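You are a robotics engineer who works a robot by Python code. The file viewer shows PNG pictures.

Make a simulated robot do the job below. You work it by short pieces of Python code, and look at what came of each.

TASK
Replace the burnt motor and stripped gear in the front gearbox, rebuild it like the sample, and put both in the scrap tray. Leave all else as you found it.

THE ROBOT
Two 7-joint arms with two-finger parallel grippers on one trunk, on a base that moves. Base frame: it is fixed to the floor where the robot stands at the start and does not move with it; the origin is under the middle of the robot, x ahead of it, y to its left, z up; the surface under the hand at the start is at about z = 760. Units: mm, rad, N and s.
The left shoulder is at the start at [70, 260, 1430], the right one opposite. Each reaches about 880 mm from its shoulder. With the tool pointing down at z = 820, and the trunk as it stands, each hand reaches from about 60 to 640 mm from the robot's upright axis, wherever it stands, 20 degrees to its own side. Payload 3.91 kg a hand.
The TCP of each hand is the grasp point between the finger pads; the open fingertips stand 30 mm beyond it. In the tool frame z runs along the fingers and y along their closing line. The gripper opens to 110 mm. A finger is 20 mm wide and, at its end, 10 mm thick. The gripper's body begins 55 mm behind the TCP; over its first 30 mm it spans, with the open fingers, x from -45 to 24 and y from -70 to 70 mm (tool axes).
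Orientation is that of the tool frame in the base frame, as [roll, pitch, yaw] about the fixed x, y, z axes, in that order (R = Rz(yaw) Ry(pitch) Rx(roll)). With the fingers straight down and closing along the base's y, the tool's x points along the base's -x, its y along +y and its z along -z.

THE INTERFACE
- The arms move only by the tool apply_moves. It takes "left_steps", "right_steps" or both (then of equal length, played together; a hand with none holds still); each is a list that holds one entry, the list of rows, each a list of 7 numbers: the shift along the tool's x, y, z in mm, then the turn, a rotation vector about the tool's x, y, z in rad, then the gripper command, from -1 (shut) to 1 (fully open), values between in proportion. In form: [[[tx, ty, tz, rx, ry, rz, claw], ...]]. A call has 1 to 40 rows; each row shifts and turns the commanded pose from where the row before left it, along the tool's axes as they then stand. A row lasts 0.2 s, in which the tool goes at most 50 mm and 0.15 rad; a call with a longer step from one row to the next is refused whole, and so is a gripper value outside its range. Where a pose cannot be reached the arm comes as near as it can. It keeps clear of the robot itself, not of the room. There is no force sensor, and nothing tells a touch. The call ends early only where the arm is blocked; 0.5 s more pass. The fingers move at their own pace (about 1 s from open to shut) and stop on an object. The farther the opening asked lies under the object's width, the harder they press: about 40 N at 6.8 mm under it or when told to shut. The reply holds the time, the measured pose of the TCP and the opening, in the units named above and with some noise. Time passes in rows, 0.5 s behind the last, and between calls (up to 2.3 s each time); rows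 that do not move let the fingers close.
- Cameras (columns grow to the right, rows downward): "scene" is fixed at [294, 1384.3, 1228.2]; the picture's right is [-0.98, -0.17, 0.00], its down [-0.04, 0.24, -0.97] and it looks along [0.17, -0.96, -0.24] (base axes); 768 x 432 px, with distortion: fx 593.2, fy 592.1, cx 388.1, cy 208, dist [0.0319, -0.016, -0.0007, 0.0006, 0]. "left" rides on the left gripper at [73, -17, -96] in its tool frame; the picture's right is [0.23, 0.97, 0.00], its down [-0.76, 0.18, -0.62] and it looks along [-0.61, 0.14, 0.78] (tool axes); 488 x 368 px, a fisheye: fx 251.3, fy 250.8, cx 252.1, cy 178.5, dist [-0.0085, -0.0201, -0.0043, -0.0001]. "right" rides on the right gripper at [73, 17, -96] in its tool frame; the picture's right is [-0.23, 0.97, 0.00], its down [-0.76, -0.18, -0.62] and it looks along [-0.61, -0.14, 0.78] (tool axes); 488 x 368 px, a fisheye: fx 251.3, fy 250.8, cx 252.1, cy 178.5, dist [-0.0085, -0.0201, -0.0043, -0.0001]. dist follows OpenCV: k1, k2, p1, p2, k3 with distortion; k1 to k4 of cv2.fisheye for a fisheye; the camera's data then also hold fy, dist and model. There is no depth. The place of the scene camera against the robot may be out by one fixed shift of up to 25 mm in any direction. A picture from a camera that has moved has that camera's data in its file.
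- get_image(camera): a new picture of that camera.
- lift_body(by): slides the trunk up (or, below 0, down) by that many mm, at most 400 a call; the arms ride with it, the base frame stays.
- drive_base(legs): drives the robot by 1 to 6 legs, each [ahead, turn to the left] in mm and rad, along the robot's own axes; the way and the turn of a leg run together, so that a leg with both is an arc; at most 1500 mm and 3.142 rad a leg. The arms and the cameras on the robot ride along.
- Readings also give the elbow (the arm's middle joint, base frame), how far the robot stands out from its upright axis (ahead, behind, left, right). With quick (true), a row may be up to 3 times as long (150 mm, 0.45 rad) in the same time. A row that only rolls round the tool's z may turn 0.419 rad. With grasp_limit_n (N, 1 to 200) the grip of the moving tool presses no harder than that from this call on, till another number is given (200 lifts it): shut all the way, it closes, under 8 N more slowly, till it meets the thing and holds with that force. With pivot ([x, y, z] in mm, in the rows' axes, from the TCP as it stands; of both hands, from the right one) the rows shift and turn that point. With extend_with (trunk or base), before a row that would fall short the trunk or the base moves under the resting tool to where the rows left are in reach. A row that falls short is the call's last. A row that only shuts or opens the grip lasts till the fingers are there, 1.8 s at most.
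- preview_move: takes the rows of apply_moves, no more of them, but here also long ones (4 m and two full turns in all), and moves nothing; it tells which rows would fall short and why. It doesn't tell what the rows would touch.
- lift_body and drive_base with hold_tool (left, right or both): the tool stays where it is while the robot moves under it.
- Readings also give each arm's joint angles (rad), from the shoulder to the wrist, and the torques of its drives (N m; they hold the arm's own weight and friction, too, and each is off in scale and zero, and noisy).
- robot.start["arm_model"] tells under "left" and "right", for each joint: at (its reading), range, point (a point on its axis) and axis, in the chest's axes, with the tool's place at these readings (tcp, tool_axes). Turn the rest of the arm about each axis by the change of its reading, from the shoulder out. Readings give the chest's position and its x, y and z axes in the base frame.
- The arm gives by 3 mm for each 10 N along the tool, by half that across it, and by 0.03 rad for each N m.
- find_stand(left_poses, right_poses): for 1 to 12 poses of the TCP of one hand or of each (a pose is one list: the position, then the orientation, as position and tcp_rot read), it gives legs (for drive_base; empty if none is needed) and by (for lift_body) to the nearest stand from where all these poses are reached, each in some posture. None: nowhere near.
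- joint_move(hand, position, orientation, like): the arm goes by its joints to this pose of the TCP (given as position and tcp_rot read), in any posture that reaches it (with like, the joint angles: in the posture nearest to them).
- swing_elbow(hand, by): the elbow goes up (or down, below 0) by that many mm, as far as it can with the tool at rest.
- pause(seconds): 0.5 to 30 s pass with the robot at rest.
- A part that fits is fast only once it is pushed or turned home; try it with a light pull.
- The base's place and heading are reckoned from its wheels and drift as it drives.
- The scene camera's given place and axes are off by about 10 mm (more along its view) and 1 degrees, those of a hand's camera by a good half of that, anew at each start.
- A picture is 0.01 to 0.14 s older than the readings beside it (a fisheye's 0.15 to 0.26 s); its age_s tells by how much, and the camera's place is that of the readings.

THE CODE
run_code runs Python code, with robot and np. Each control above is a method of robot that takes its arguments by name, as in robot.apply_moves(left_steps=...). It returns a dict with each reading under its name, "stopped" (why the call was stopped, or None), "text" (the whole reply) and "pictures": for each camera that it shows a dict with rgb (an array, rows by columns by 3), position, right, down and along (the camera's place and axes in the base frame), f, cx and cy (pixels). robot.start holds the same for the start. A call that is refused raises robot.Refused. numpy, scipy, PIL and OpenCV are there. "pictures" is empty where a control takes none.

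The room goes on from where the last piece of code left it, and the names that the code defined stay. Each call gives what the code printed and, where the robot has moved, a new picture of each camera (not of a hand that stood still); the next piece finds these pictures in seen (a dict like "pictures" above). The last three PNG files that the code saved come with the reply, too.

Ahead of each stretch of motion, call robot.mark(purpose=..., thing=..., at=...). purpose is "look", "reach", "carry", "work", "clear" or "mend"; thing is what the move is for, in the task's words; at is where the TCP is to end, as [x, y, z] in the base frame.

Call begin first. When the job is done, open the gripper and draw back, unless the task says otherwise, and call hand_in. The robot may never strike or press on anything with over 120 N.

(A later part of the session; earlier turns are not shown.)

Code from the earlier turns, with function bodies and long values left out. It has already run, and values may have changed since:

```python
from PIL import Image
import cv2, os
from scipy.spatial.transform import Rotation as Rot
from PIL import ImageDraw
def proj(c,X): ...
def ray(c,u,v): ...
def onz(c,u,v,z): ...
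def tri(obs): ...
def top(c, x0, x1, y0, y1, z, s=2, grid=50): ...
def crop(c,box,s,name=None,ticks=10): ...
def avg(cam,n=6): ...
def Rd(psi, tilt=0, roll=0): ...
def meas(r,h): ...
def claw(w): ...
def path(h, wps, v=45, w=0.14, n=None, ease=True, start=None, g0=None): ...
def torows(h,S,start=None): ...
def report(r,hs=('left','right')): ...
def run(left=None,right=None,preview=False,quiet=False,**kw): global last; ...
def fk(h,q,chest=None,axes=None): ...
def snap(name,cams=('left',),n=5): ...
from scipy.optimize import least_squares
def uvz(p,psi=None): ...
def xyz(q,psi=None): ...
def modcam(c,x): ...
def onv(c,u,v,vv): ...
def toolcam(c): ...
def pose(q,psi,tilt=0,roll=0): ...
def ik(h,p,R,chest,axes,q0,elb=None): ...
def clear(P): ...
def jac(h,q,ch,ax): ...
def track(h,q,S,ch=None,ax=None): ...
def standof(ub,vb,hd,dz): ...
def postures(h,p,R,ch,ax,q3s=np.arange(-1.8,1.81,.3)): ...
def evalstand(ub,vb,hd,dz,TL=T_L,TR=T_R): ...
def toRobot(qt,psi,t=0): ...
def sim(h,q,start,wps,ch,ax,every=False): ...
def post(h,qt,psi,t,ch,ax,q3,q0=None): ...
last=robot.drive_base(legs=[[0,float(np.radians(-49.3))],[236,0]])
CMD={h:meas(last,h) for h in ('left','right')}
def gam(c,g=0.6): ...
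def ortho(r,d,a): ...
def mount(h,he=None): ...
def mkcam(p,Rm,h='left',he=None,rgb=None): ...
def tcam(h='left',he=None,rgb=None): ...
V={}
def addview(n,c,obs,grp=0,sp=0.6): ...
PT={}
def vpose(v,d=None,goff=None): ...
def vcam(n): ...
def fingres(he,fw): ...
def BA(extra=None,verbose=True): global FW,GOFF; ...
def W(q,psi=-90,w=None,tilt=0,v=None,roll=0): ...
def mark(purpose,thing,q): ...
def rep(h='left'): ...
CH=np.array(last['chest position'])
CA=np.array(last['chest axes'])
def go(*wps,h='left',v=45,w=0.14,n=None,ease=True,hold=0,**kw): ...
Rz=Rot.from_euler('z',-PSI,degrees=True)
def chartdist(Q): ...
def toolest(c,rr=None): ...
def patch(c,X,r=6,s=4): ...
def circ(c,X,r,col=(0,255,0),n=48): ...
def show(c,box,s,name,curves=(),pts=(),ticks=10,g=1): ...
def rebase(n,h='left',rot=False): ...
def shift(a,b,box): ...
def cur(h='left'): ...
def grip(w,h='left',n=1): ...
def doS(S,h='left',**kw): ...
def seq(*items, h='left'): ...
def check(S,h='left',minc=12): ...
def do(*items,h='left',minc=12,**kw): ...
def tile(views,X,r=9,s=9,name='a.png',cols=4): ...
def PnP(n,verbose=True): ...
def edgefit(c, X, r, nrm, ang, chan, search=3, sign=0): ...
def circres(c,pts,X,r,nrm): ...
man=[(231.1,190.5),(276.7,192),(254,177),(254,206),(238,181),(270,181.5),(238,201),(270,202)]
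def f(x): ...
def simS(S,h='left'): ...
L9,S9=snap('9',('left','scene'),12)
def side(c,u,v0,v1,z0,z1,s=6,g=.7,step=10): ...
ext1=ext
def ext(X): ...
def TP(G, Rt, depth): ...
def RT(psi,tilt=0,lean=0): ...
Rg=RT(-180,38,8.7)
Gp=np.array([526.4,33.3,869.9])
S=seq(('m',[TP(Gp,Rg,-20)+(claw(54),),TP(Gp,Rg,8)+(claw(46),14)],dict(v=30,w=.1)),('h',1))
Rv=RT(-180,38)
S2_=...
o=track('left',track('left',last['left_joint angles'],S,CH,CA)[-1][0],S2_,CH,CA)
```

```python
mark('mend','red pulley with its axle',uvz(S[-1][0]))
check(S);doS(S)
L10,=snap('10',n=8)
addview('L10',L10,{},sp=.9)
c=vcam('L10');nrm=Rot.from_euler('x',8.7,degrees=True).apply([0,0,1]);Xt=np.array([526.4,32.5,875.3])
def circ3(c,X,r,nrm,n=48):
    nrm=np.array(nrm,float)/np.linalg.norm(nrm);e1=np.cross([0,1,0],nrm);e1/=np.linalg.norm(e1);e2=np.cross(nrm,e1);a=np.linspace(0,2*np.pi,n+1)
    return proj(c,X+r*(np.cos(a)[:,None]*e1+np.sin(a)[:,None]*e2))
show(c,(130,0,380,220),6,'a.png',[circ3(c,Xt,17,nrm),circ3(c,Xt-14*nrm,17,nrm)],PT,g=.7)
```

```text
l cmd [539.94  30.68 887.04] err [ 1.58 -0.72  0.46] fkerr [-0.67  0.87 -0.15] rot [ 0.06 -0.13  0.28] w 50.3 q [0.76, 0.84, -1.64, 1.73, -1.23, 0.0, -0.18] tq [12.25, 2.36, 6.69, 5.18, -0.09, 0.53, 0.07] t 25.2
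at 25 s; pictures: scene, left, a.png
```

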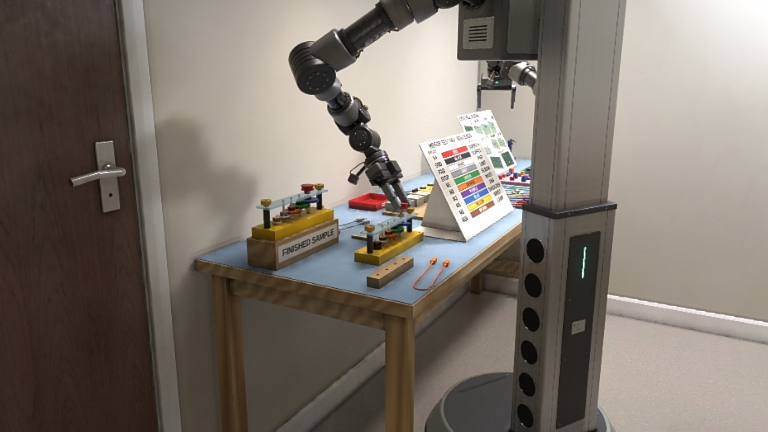

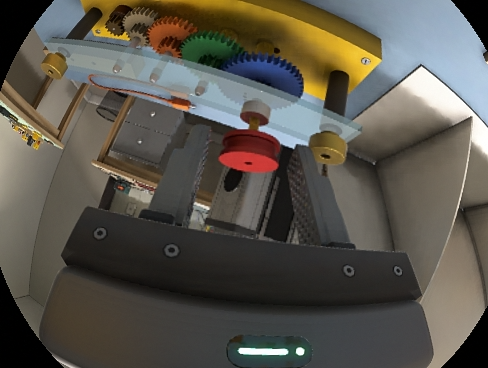

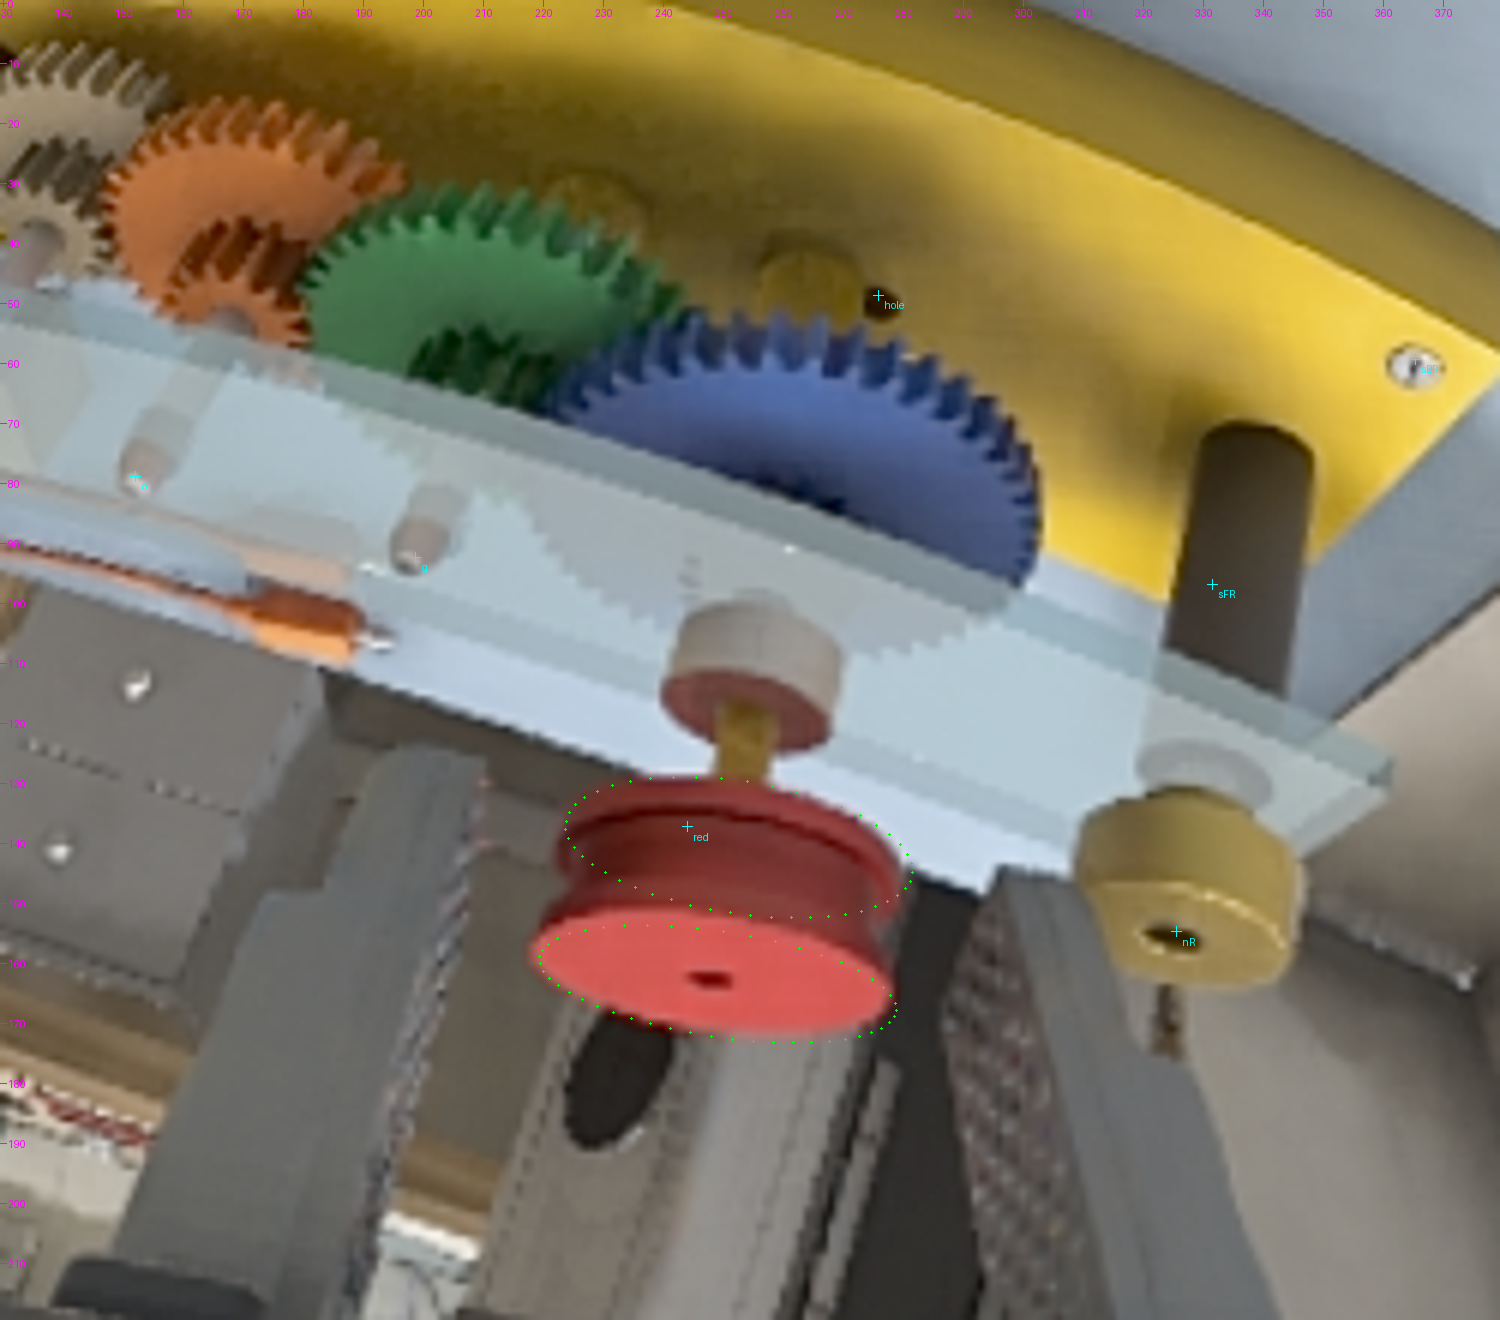

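```python
V['L10']['obs']=dict(sBR=(365.1,60.4),nR=(325,156),o=(152.2,80,.7),g=(198,93,.7),hole=(275.3,49.6,.6))
PnP('L10')
ims=[tile(['L10'],PT[k],12,12,None) for k in ('cf','bBRt','bBRb','nL','w','h1')]
o=Image.new('RGB',(300*3,600));[o.paste(x,(300*(i%3),300*(i//3))) for i,x in enumerate(ims)];o.save('b.png')
Xt,e=tri([(vcam('L8'),253.9,192.6),(vcam('L10'),247.5,162.4)]);print(Xt,e)
c=vcam('L10')
man10=[(217.8,158.5),(278,166),(240,150.7),(260,153.7),(240,169.5),(260,171.5)]
def f(x):
    X=x[:3];n=[x[3],x[4],1];nn=np.array(n)/np.linalg.norm(n);onplate=X+nn*(835.5-X[2])/nn[2]
    return np.r_[circres(vcam('L8'),man,X,x[5],n)/.4,(proj(vcam('L8'),X)-(253.9,192.6))/.3,(proj(c,X)-(247.5,162.4))/.3,circres(c,man10,X,x[5],n)/.6,(onplate[:2]-PT['hole'][:2])/.4]
s=least_squares(f,[526.4,32.5,875.3,0,-.15,17]);print(s.x,s.fun)
X=s.x[:3];n=np.array([s.x[3],s.x[4],1]);n/=np.linalg.norm(n);print(np.degrees(n[:2]),X+n*(784-X[2])/n[2])
p,R=vpose(V['L10']);print('pulley top in tool',R.T@(X-p),'axis in tool',R.T@n)
show(c,(200,20,310,190),8,'a.png',[circ3(c,X,17,n),circ3(c,X-14*n,17,n),circ3(c,X+n*(785-X[2])/n[2],6,n),circ3(c,X+n*(846.5-X[2])/n[2],9,n)],PT,g=.7)
```

```text
L10 pose [540.51  30.93 886.38] d [ 0.44 -0.06 -0.62  0.29 -0.09  0.12] res {'sBR': [-0.0, -0.1], 'nR': [0.0, -0.2], 'o': [-0.5, -0.1], 'g': [0.4, 0.5], 'hole': [0.2, 0.0]}
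[528.21  33.53 874.41] [0.25, 0.25]
[528.26  33.44 874.2    0.03  -0.17  16.83] [ 0.32 -0.27 -0.48  1.57 -0.42 -0.78 -0.37  0.86  0.48 -1.38  1.65  0.27  0.6   0.22  0.63  0.23 -1.29 -1.02  1.76 -0.26]
[ 1.63 -9.59] [525.65  48.76 784.  ]
pulley top in tool [-1.99 -0.64 17.32] axis in tool [-0.59  0.01 -0.8 ]
at 25 s; pictures: b.png, a.png
```

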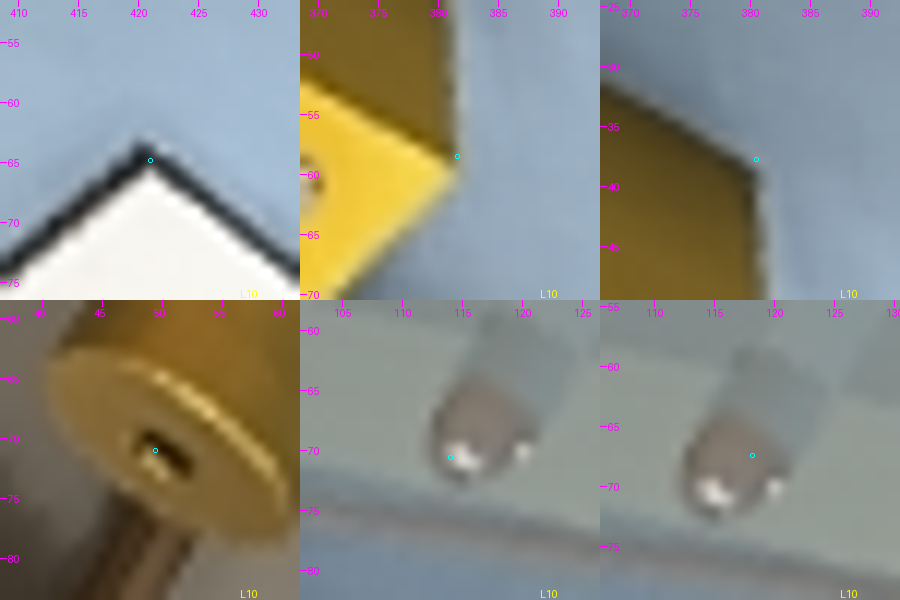

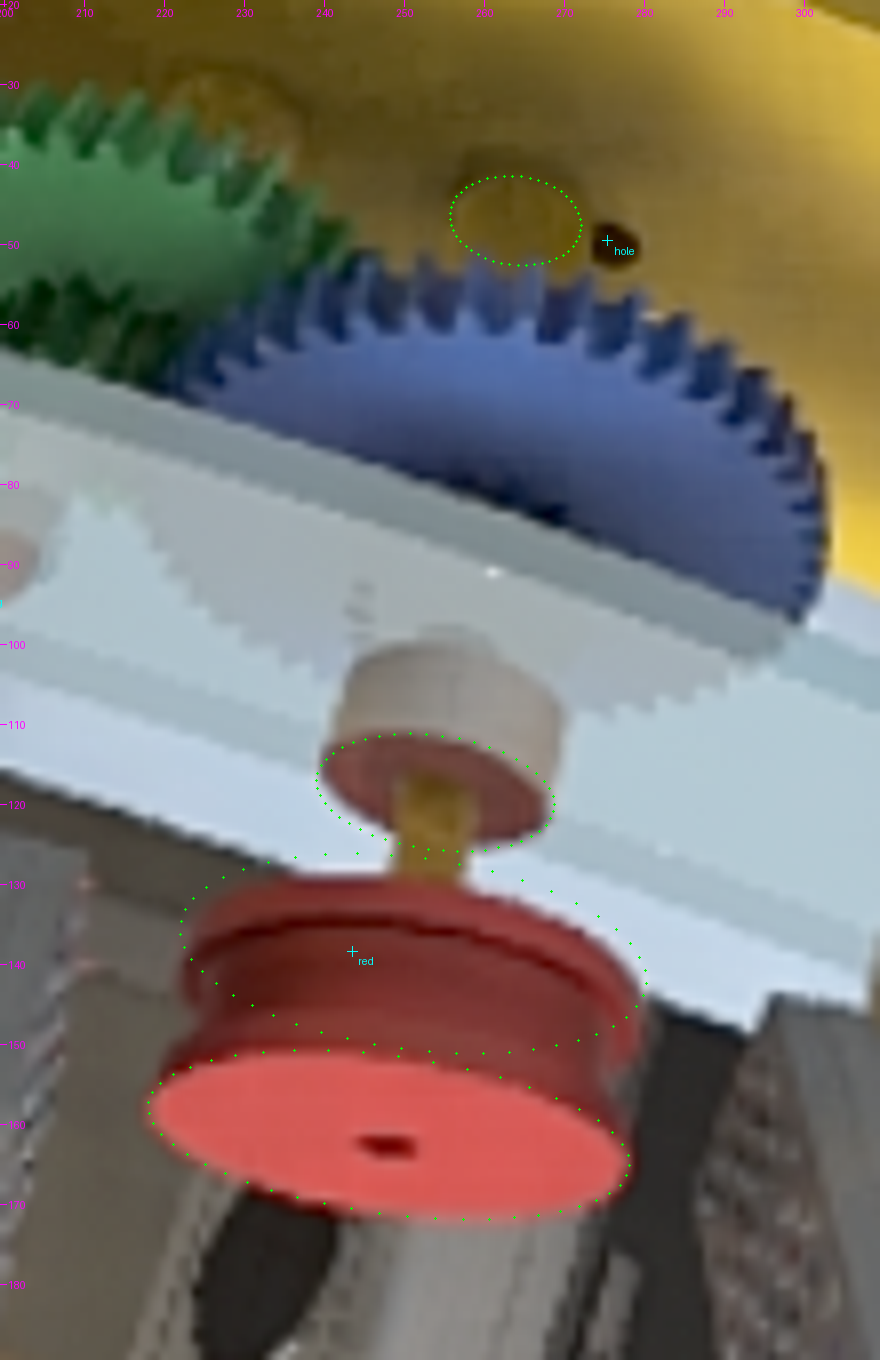

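```python
print(onz(vcam('L8'),254.8,157,842),onz(vcam('L8'),254.4,163.5,846))
V['L10']['obs'].update(cf=(421,65.3,.6),bBRt=(381.7,59.3),bBRb=(380.6,38.4),nL=(50,71.3,.6),w=(115,71,.7));PnP('L10');rebase('L10',rot=True)
Gp=np.array([527.9,34.2,869.0])
do(('m',[TP(Gp,Rg,8)+(claw(40),)],dict(v=3,ease=False)),('g',0))
L11,=snap('11',n=8)
addview('L11',L11,{},sp=.9)
def auto(n,ref,keys=None,r=6,search=4,minc=.8):
    # carry observations from view ref over to view n by matching patches through the fitted poses
    c=vcam(n);c0=vcam(ref);out={}
    for k,q in V[ref]['obs'].items():
        if keys is not None and k not in keys or k not in PT: continue
        X=PT[k];q1=proj(c,X)
        if not(r+search<q1[0]<487-r-search and r<q1[1]<367-r): continue
        s=3;a=np.arange(-r*s,r*s+1)/s;U,Vv=np.meshgrid(q1[0]+a,q1[1]+a)
        # local affine map from this view to the reference, by way of the level plane through X
        e=[onz(c,*(q1+d),X[2]) for d in ([0,0],[1,0],[0,1])];p0=proj(c0,np.array(e));A=np.array([p0[1]-p0[0],p0[2]-p0[0]]).T
        D=np.stack([U-q1[0],Vv-q1[1]],-1)@A.T+np.array(q[:2])
        T=cv2.remap(c0['rgb'],D[...,0].astype(np.float32),D[...,1].astype(np.float32),cv2.INTER_CUBIC,borderMode=cv2.BORDER_REPLICATE)
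        b=np.arange(-(r+search)*s,(r+search)*s+1)/s;U,Vv=np.meshgrid(q1[0]+b,q1[1]+b)
        I=cv2.remap(c['rgb'],U.astype(np.float32),Vv.astype(np.float32),cv2.INTER_CUBIC,borderMode=cv2.BORDER_REPLICATE)
        M=cv2.matchTemplate(I,T,cv2.TM_CCOEFF_NORMED);j,i=np.unravel_index(M.argmax(),M.shape)
        if M.max()<minc or not(0<i<M.shape[1]-1 and 0<j<M.shape[0]-1): continue
        sub=lambda m:.5*(m[0]-m[2])/(m[0]-2*m[1]+m[2])
        out[k]=(float(q1[0]+(i+sub(M[j,i-1:i+2]))/s-search),float(q1[1]+(j+sub(M[j-1:j+2,i]))/s-search))+tuple(q[2:])
    V[n]['obs'].update(out);return out
auto('L11','L10',['sBR','nR','o','g','cf','bBRt','bBRb','nL','w']);PnP('L11')
show(vcam('L11'),(200,20,310,190),8,'a.png',[],PT,g=.7)
```

```text
[526.45  43.2  842.  ] [526.98  39.52 846.  ]
L10 pose [540.87  31.1  886.47] d [ 0.79  0.1  -0.52  0.76 -0.04  0.2 ] res {'sBR': [-0.0, 0.3], 'nR': [0.0, -0.0], 'o': [-0.1, 0.1], 'g': [0.7, 0.7], 'hole': [0.4, 0.3], 'cf': [-0.1, -0.1], 'bBRt': [-0.1, -0.4], 'bBRb': [-0.0, -0.2], 'nL': [-0.2, -0.2], 'w': [-0.5, -0.2]}
rebase by [ 0.92  0.42 -0.56] [0.18 0.03 0.17]
l cmd [541.44  31.58 886.14] err [-0.46 -1.58  1.26] fkerr [-2.41  1.27  0.36] rot [-0.05  0.02  0.19] w 32.8 q [0.76, 0.84, -1.64, 1.73, -1.23, 0.0, -0.18] tq [13.94, 2.39, 6.83, 4.5, 0.38, 0.0, 0.06] t 26.0
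L11 pose [540.43  31.27 886.52] d [ 0.61 -0.36 -0.29 -0.09 -0.16  0.08] res {'sBR': [0.0, 0.3], 'nR': [-0.0, 0.1], 'o': [0.1, 0.1], 'g': [0.7, 0.6], 'cf': [0.1, -0.0], 'bBRt': [-0.1, -0.5], 'bBRb': [0.0, -0.1], 'nL': [0.1, -0.3], 'w': [-0.4, -0.3]}
at 26 s; pictures: scene, left, a.png
```

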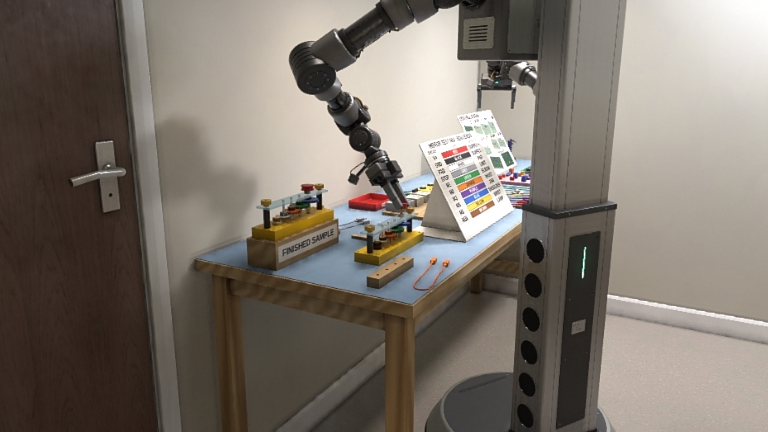

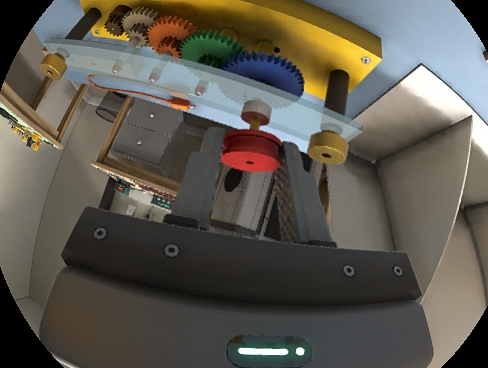

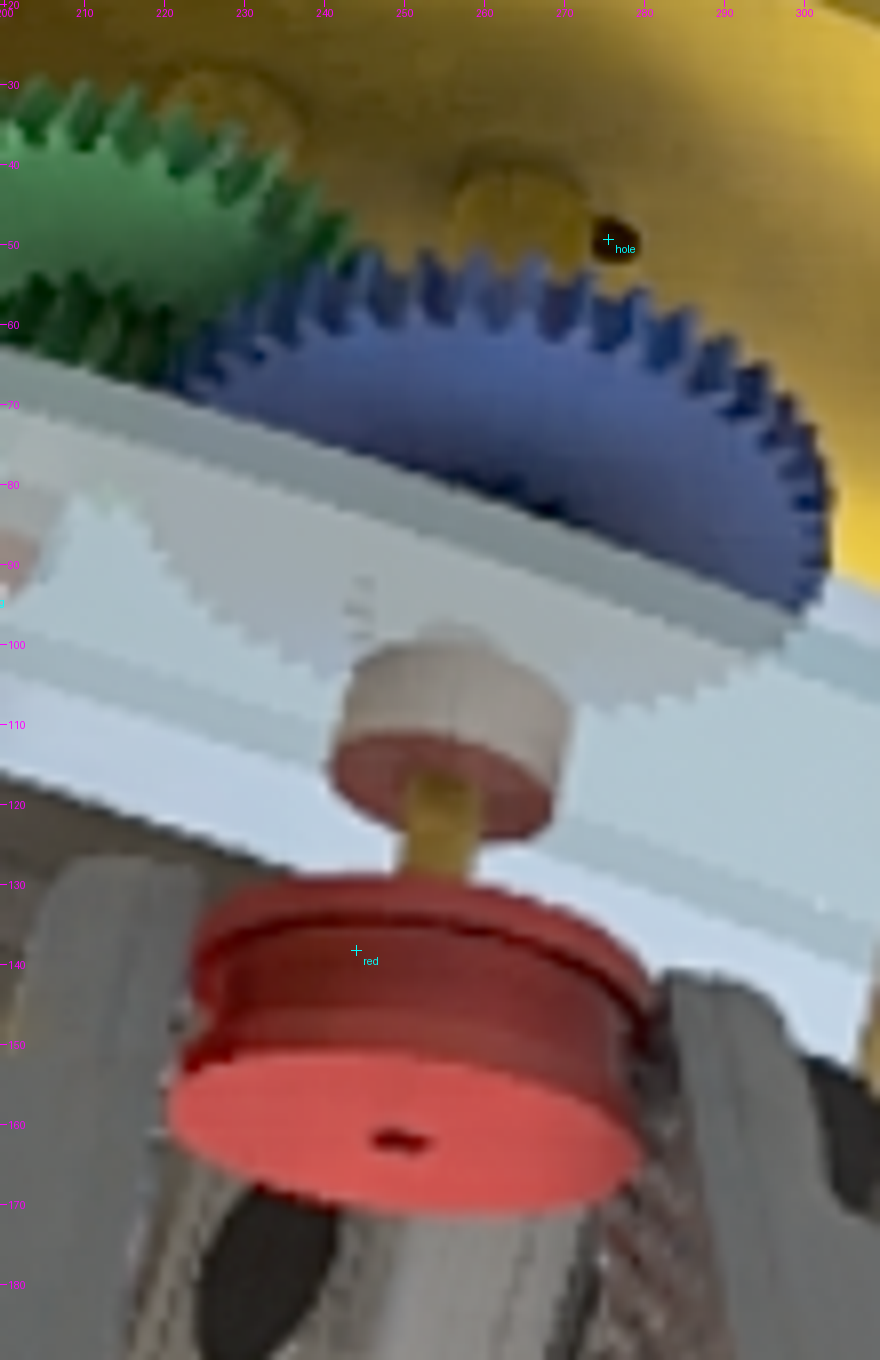

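```python
p11,R11=vpose(V['L11']);rebase('L11',rot=True)
Q=np.array([527.2,39.8,835.5]);Q2=np.array([526.5,39.9,836.7])
def about(p,R,Q,rv,Q2=None):
    dR=Rot.from_rotvec(rv,degrees=True);return xyz((Q if Q2 is None else Q2)+dR.apply(p-Q)),Rz.inv()*dR*Rot.from_matrix(R)
print('tool y axis',R11[:,1]*1000)
mark('mend','red pulley with its axle',uvz(about(p11,R11,Q,[-8.8,0,0],Q2)[0]))
do(('m',[about(p11,R11,Q,[-8.8,0,0],Q2)],dict(v=3,w=.04)),('h',1))
L12,=snap('12',n=8)
addview('L12',L12,{},sp=.9)
auto('L12','L10',['sBR','nR','o','g','cf','bBRt','bBRb','nL','w'],search=5);p,R=PnP('L12');print(R[:,1]*1000)
c=vcam('L12');H=np.array([526.5,39.9,784])
show(c,(200,20,310,190),8,'a.png',[circ(c,H,6.3),circ(c,[526.5,76,784],6.3),circ(c,H+[0,0,62],8.5),circ(c,H+[0,0,91.5],17)],PT,g=.7)
```

```text
rebase by [-1.01 -0.31  0.38] [-0.03  0.08  0.08]
tool y axis [   1.13 -988.58 -150.7 ]
l cmd [539.73  39.27 888.42] err [ 0.92 -1.3   0.38] fkerr [-1.72  1.19  0.46] rot [-0.16 -0.37 -0.05] w 32.8 q [0.71, 0.93, -1.62, 1.78, -1.11, 0.01, -0.33] tq [11.36, 3.83, 7.18, 5.2, 0.05, 0.54, 0.09] t 27.4
L12 pose [539.41  39.07 888.37] d [ 0.75 -0.28 -0.78  5.4  -0.12  1.51] res {'sBR': [0.0, 0.2], 'nR': [0.1, -0.2], 'o': [0.5, 0.5], 'g': [1.0, 0.9], 'cf': [-0.2, -0.3], 'bBRt': [0.2, -0.4], 'bBRb': [-0.4, -0.5], 'nL': [-0.1, 0.5], 'w': [-0.3, 0.1]}
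[    0.22 -1000.      -0.65]
at 27 s; pictures: scene, left, a.png
```

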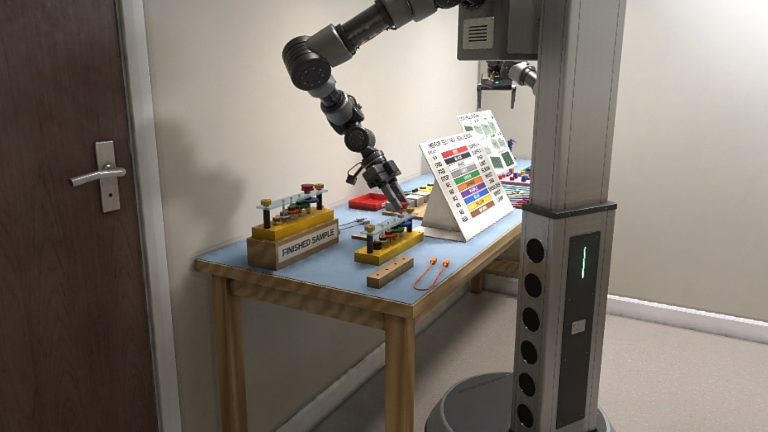

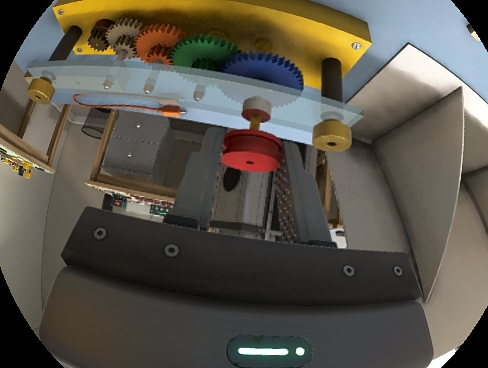

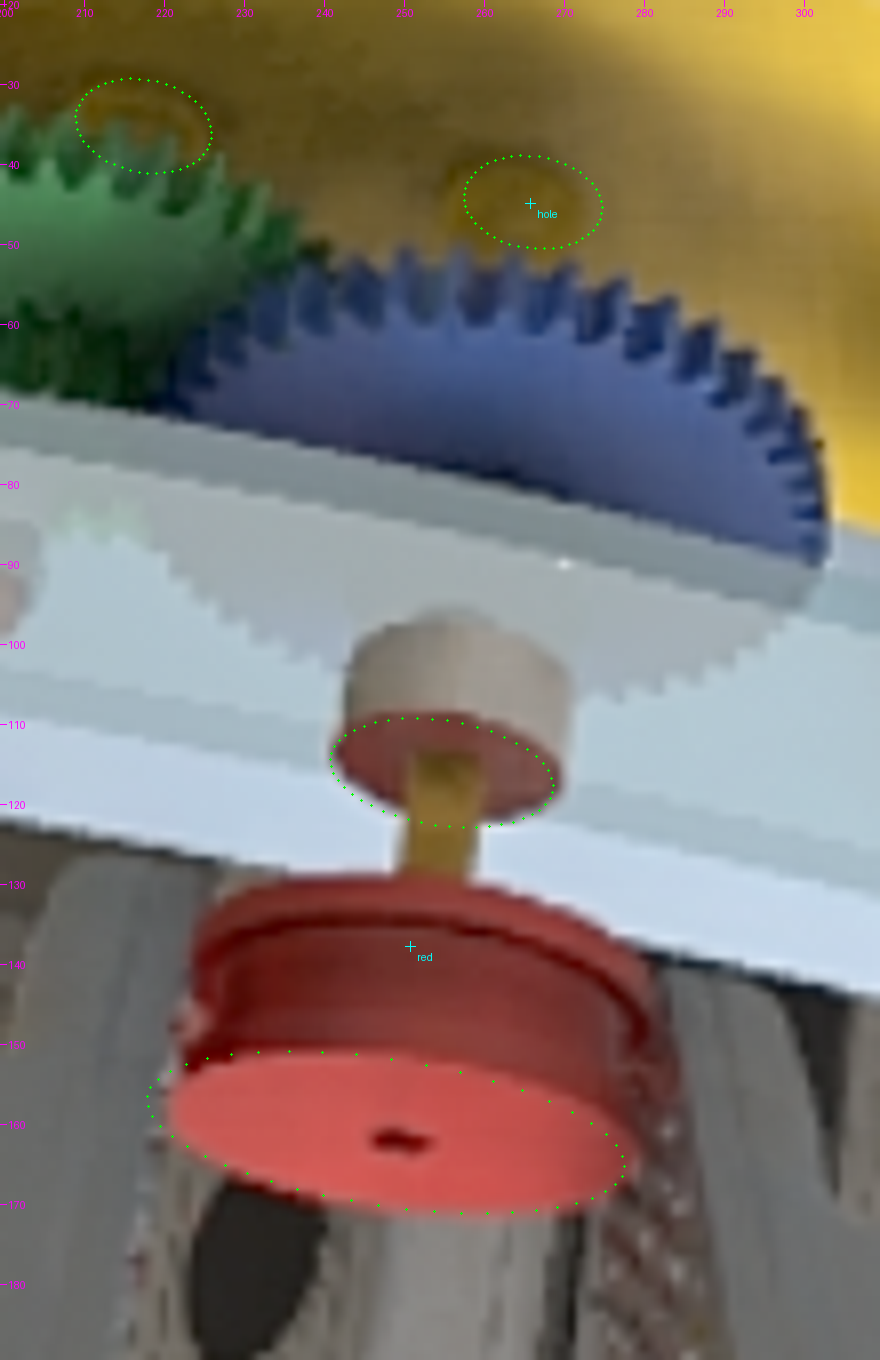

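```python
L12b=avg('left',40);V['L12']['c']['rgb']=L12b['rgb'];c=vcam('L12')
def stretch(c,box):
    d=dict(c);a=c['rgb'].astype(float);b=a[box[1]:box[3],box[0]:box[2]];lo=np.percentile(b,1,axis=(0,1));hi=np.percentile(b,99,axis=(0,1))
    d['rgb']=np.clip((a-lo)/(hi-lo)*255,0,255).astype(np.uint8);return d
show(stretch(c,(245,30,290,50)),(200,20,300,60),16,'a.png',[circ(c,H,6.3),circ(c,[526.5,76,784],6.3)],PT,ticks=5)
side(c,526.5,15,65,775,885,11,step=5).save('b.png')
```

```text
at 27 s; pictures: a.png, b.png
```

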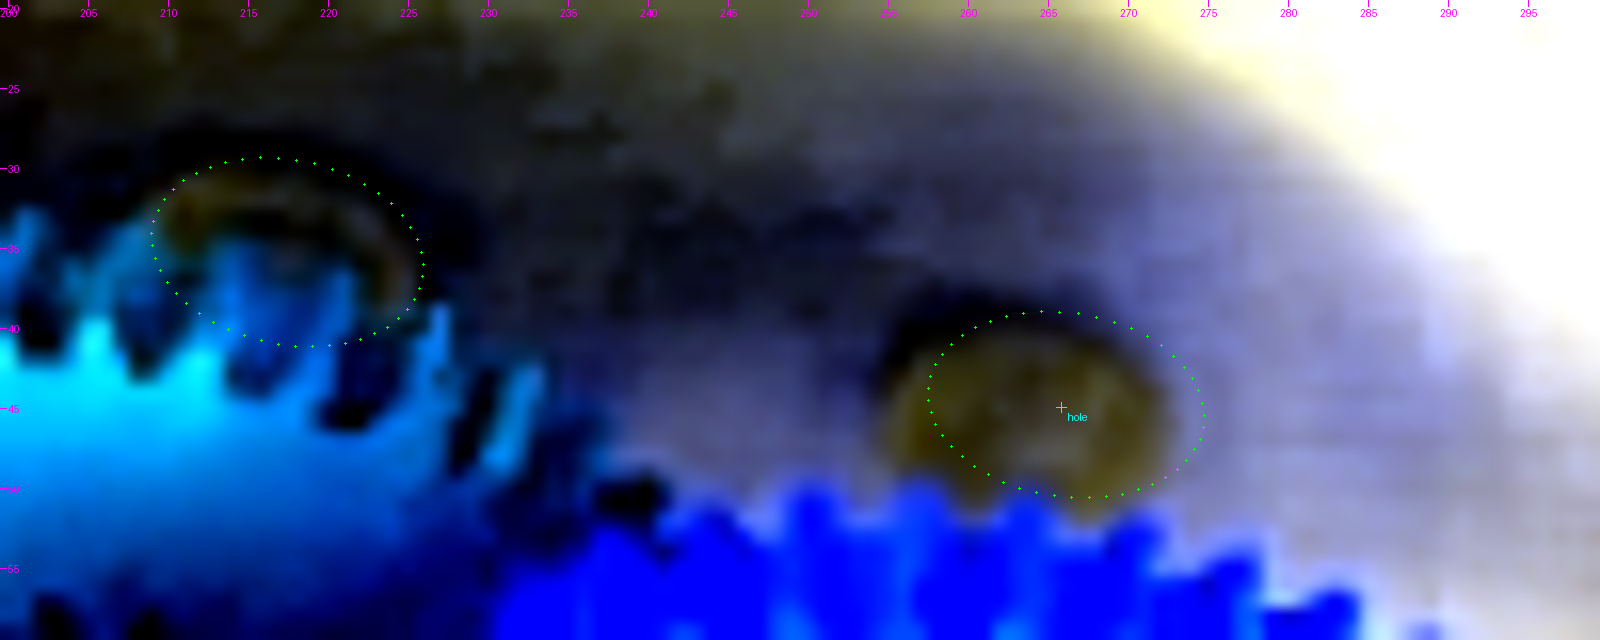

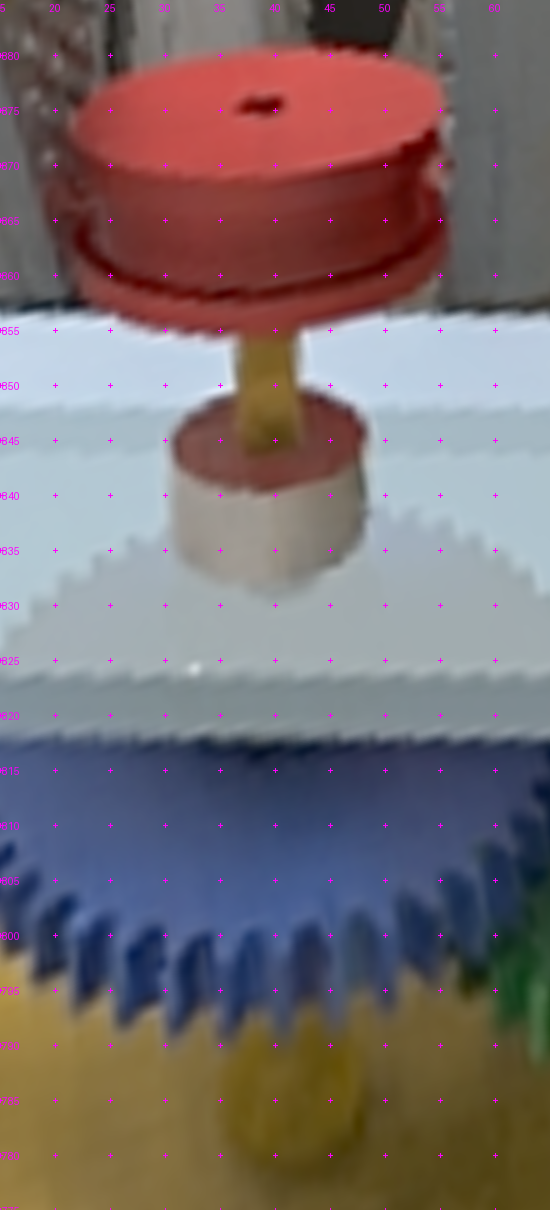

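```python
p12,R12=vpose(V['L12']);rebase('L12',rot=True)
Q=np.array([526.5,39.7,835.])
A1=about(p12,R12,Q,[-1.6,0,0]);A2=about(p12,R12,Q,[-1.6,0,0],Q-[0,0,9])
mark('mend','red pulley with its axle',uvz(A2[0]))
do(('m',[A1],dict(v=3,w=.02,ease=False)),('m',[A2],dict(v=3,ease=False)),('h',1))
L13,=snap('13',n=20)
addview('L13',L13,{},sp=.9)
auto('L13','L10',['sBR','nR','o','g','cf','bBRt','bBRb','nL','w'],search=5);p,R=PnP('L13');print(R[:,1]*1000)
c=vcam('L13')
show(stretch(c,(245,30,290,50)),(200,20,300,60),16,'a.png',[circ(c,H,6.3),circ(c,[526.5,76,784],6.3)],PT,ticks=5)
side(c,526.5,15,65,775,885,11,step=5).save('b.png')
```

```text
rebase by [-0.32 -0.2  -0.06] [ 0.17 -0.25 -0.05]
l cmd [539.41  40.56 879.37] err [0.61 0.05 0.73] fkerr [-1.01  0.43  1.12] rot [-0.1  -0.14 -0.09] w 32.8 q [0.7, 0.93, -1.62, 1.75, -1.08, 0.02, -0.38] tq [10.18, 3.58, 6.58, 5.25, 0.18, 0.69, -0.06] t 28.6
L13 pose [539.63  40.86 880.43] d [0.44 0.32 0.19 1.35 0.08 0.45] res {'sBR': [0.0, 0.3], 'nR': [0.1, 0.0], 'o': [0.3, 0.4], 'g': [0.6, 0.5], 'cf': [0.0, 0.0], 'bBRt': [0.2, -0.4], 'bBRb': [-0.5, -0.3], 'w': [-0.7, -0.1]}
[  -2.73 -999.64   26.66]
at 29 s; pictures: scene, left, a.png, b.png
```

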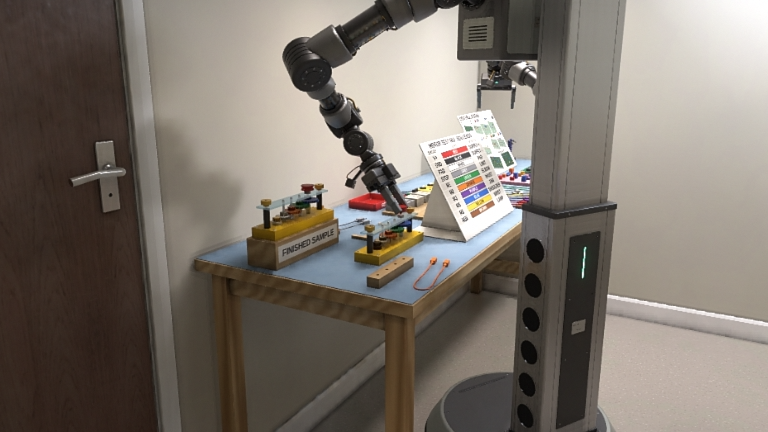

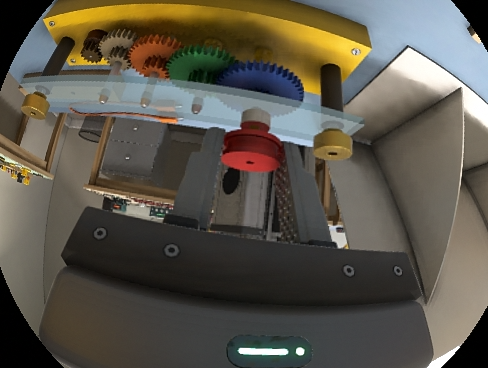

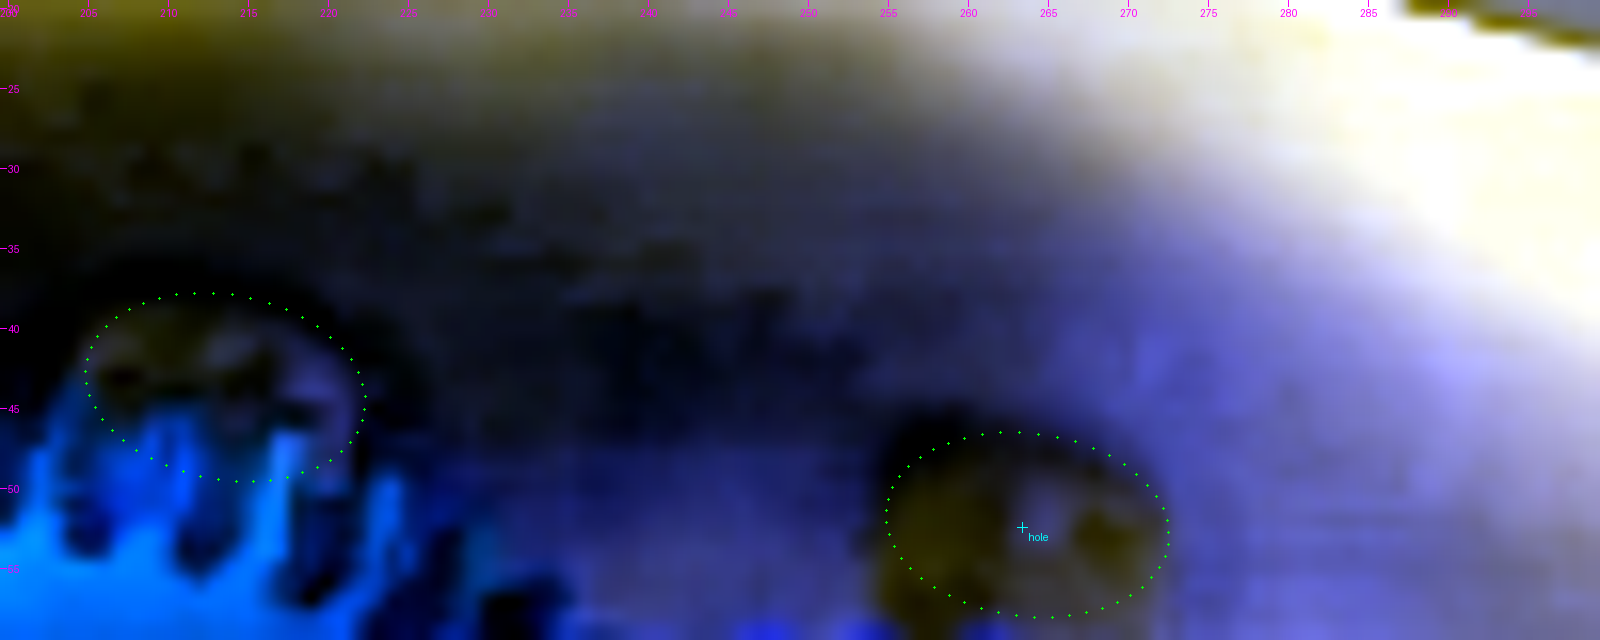

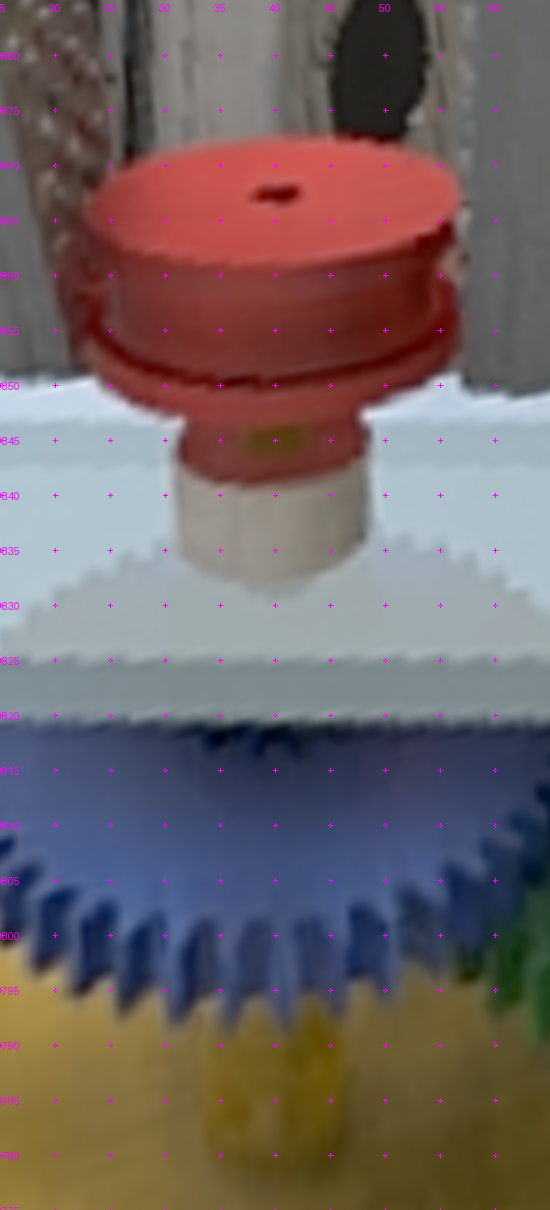

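```python
p13,R13=vpose(V['L13']);AX_R=CMD['left'][1];AX_p=cur().copy()
mark('work','red pulley with its axle',AX_p+[0,0,90])
do(('m',[(xyz(AX_p+[0,0.1,90]),AX_R,None)],dict(v=8)),('h',1))
L14,S14=snap('14',('left','scene'),n=12)
addview('L14',L14,{},sp=.9)
auto('L14','L10',['nR','o','g','cf','nL','w','sBR'],search=5,minc=.6);p,R=PnP('L14')
c=vcam('L14')
show(c,(190,0,330,180),7,'a.png',[circ(c,[526.5,40,846],8.8),circ(c,[526.5,40,823],28.5)],PT,g=.7)
crop(S14,(370,160,440,245),13,'b.png',5)
```

```text
l cmd [539.41  40.66 969.37] err [-1.32 -0.57  1.33] fkerr [-1.83  1.45  0.45] rot [-0.26  0.03 -0.04] w 32.8 q [0.8, 1.06, -1.55, 2.06, -1.2, 0.04, -0.18] tq [11.49, 4.82, 6.93, 4.89, -0.18, 0.6, -0.02] t 31.5
L14 pose [539.84  41.38 967.13] d [ 1.8   0.12 -2.87 -0.76 -0.48 -0.64] res {'g': [-0.1, 0.3], 'nL': [0.3, -1.0], 'w': [-0.4, -0.5]}
at 32 s; pictures: scene, left, a.png, b.png
```

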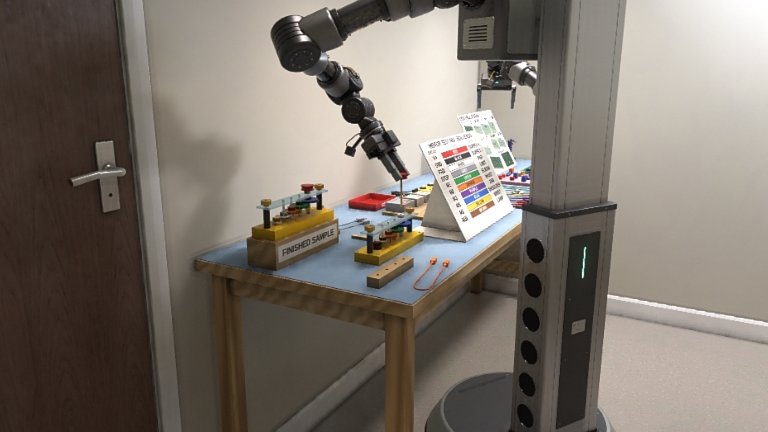

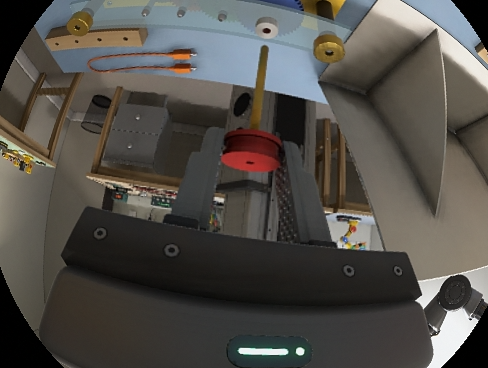

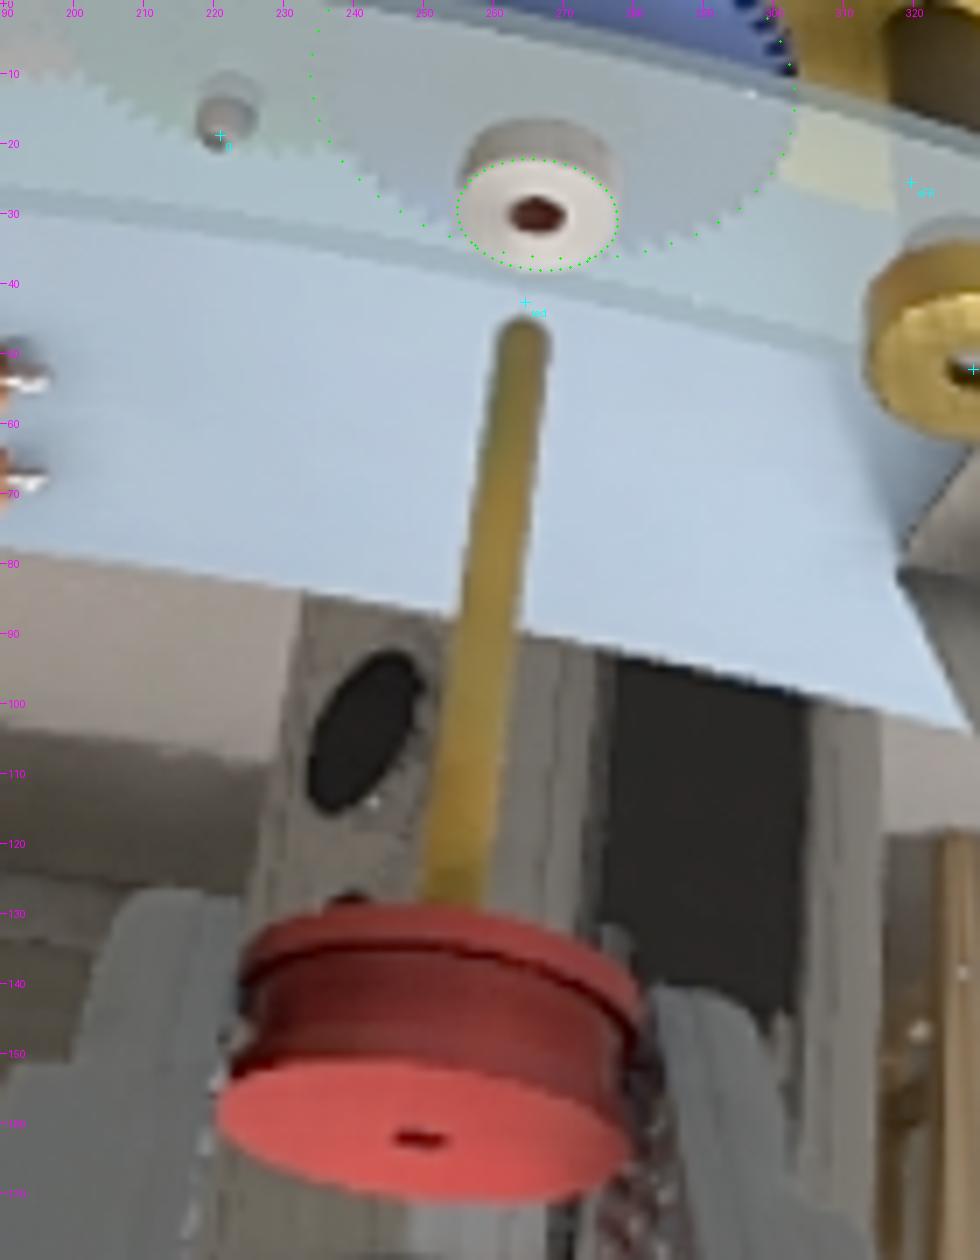

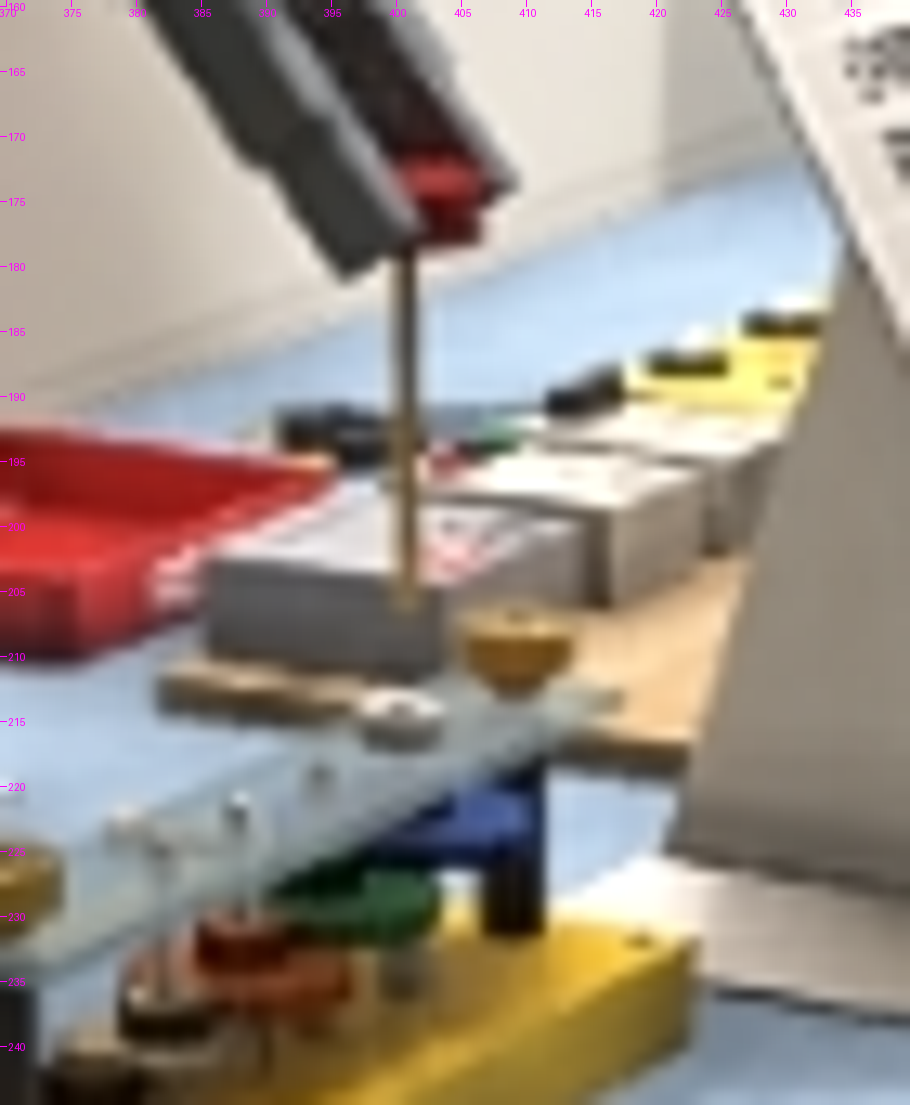

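```python
V['L14']['obs'].update(nR=(327.7,52.6));
AXoff=np.array([526.45,40.05,776.8])-AX_p   # axle tip from the TCP
print(AXoff)
hov=PT['h1']+[0,0,7]-AXoff
mark('carry','red pulley with its axle',hov)
do(('m',[(xyz([495,110,969]),AX_R,None),(xyz([450,195,945]),AX_R,None),(xyz(hov+[0,0,20]),AX_R,None),(xyz(hov),AX_R,None,14)],dict(v=35)),('h',1))
L15,S15=snap('15',('left','scene'),n=12)
addview('L15',L15,{},sp=.9);c=vcam('L15')
show(c,(170,0,330,110),9,'a.png',[circ(c,PT['h1'],3.5),circ(c,PT['h2'],3.5)],PT,g=.8,ticks=5)
crop(S15,(375,210,430,280),14,'b.png',5)
```

```text
[ -12.96   -0.51 -102.57]
l cmd [445.56 206.14 892.  ] err [-0.94 -1.79  0.3 ] fkerr [-2.8  -0.36 -0.83] rot [-0.27  0.1   0.03] w 32.8 q [0.43, 1.26, -1.74, 1.91, -0.76, -0.08, -0.65] tq [2.14, 8.03, 2.01, 4.48, -0.58, 0.34, 0.16] t 33.7
at 34 s; pictures: scene, left, a.png, b.png
```

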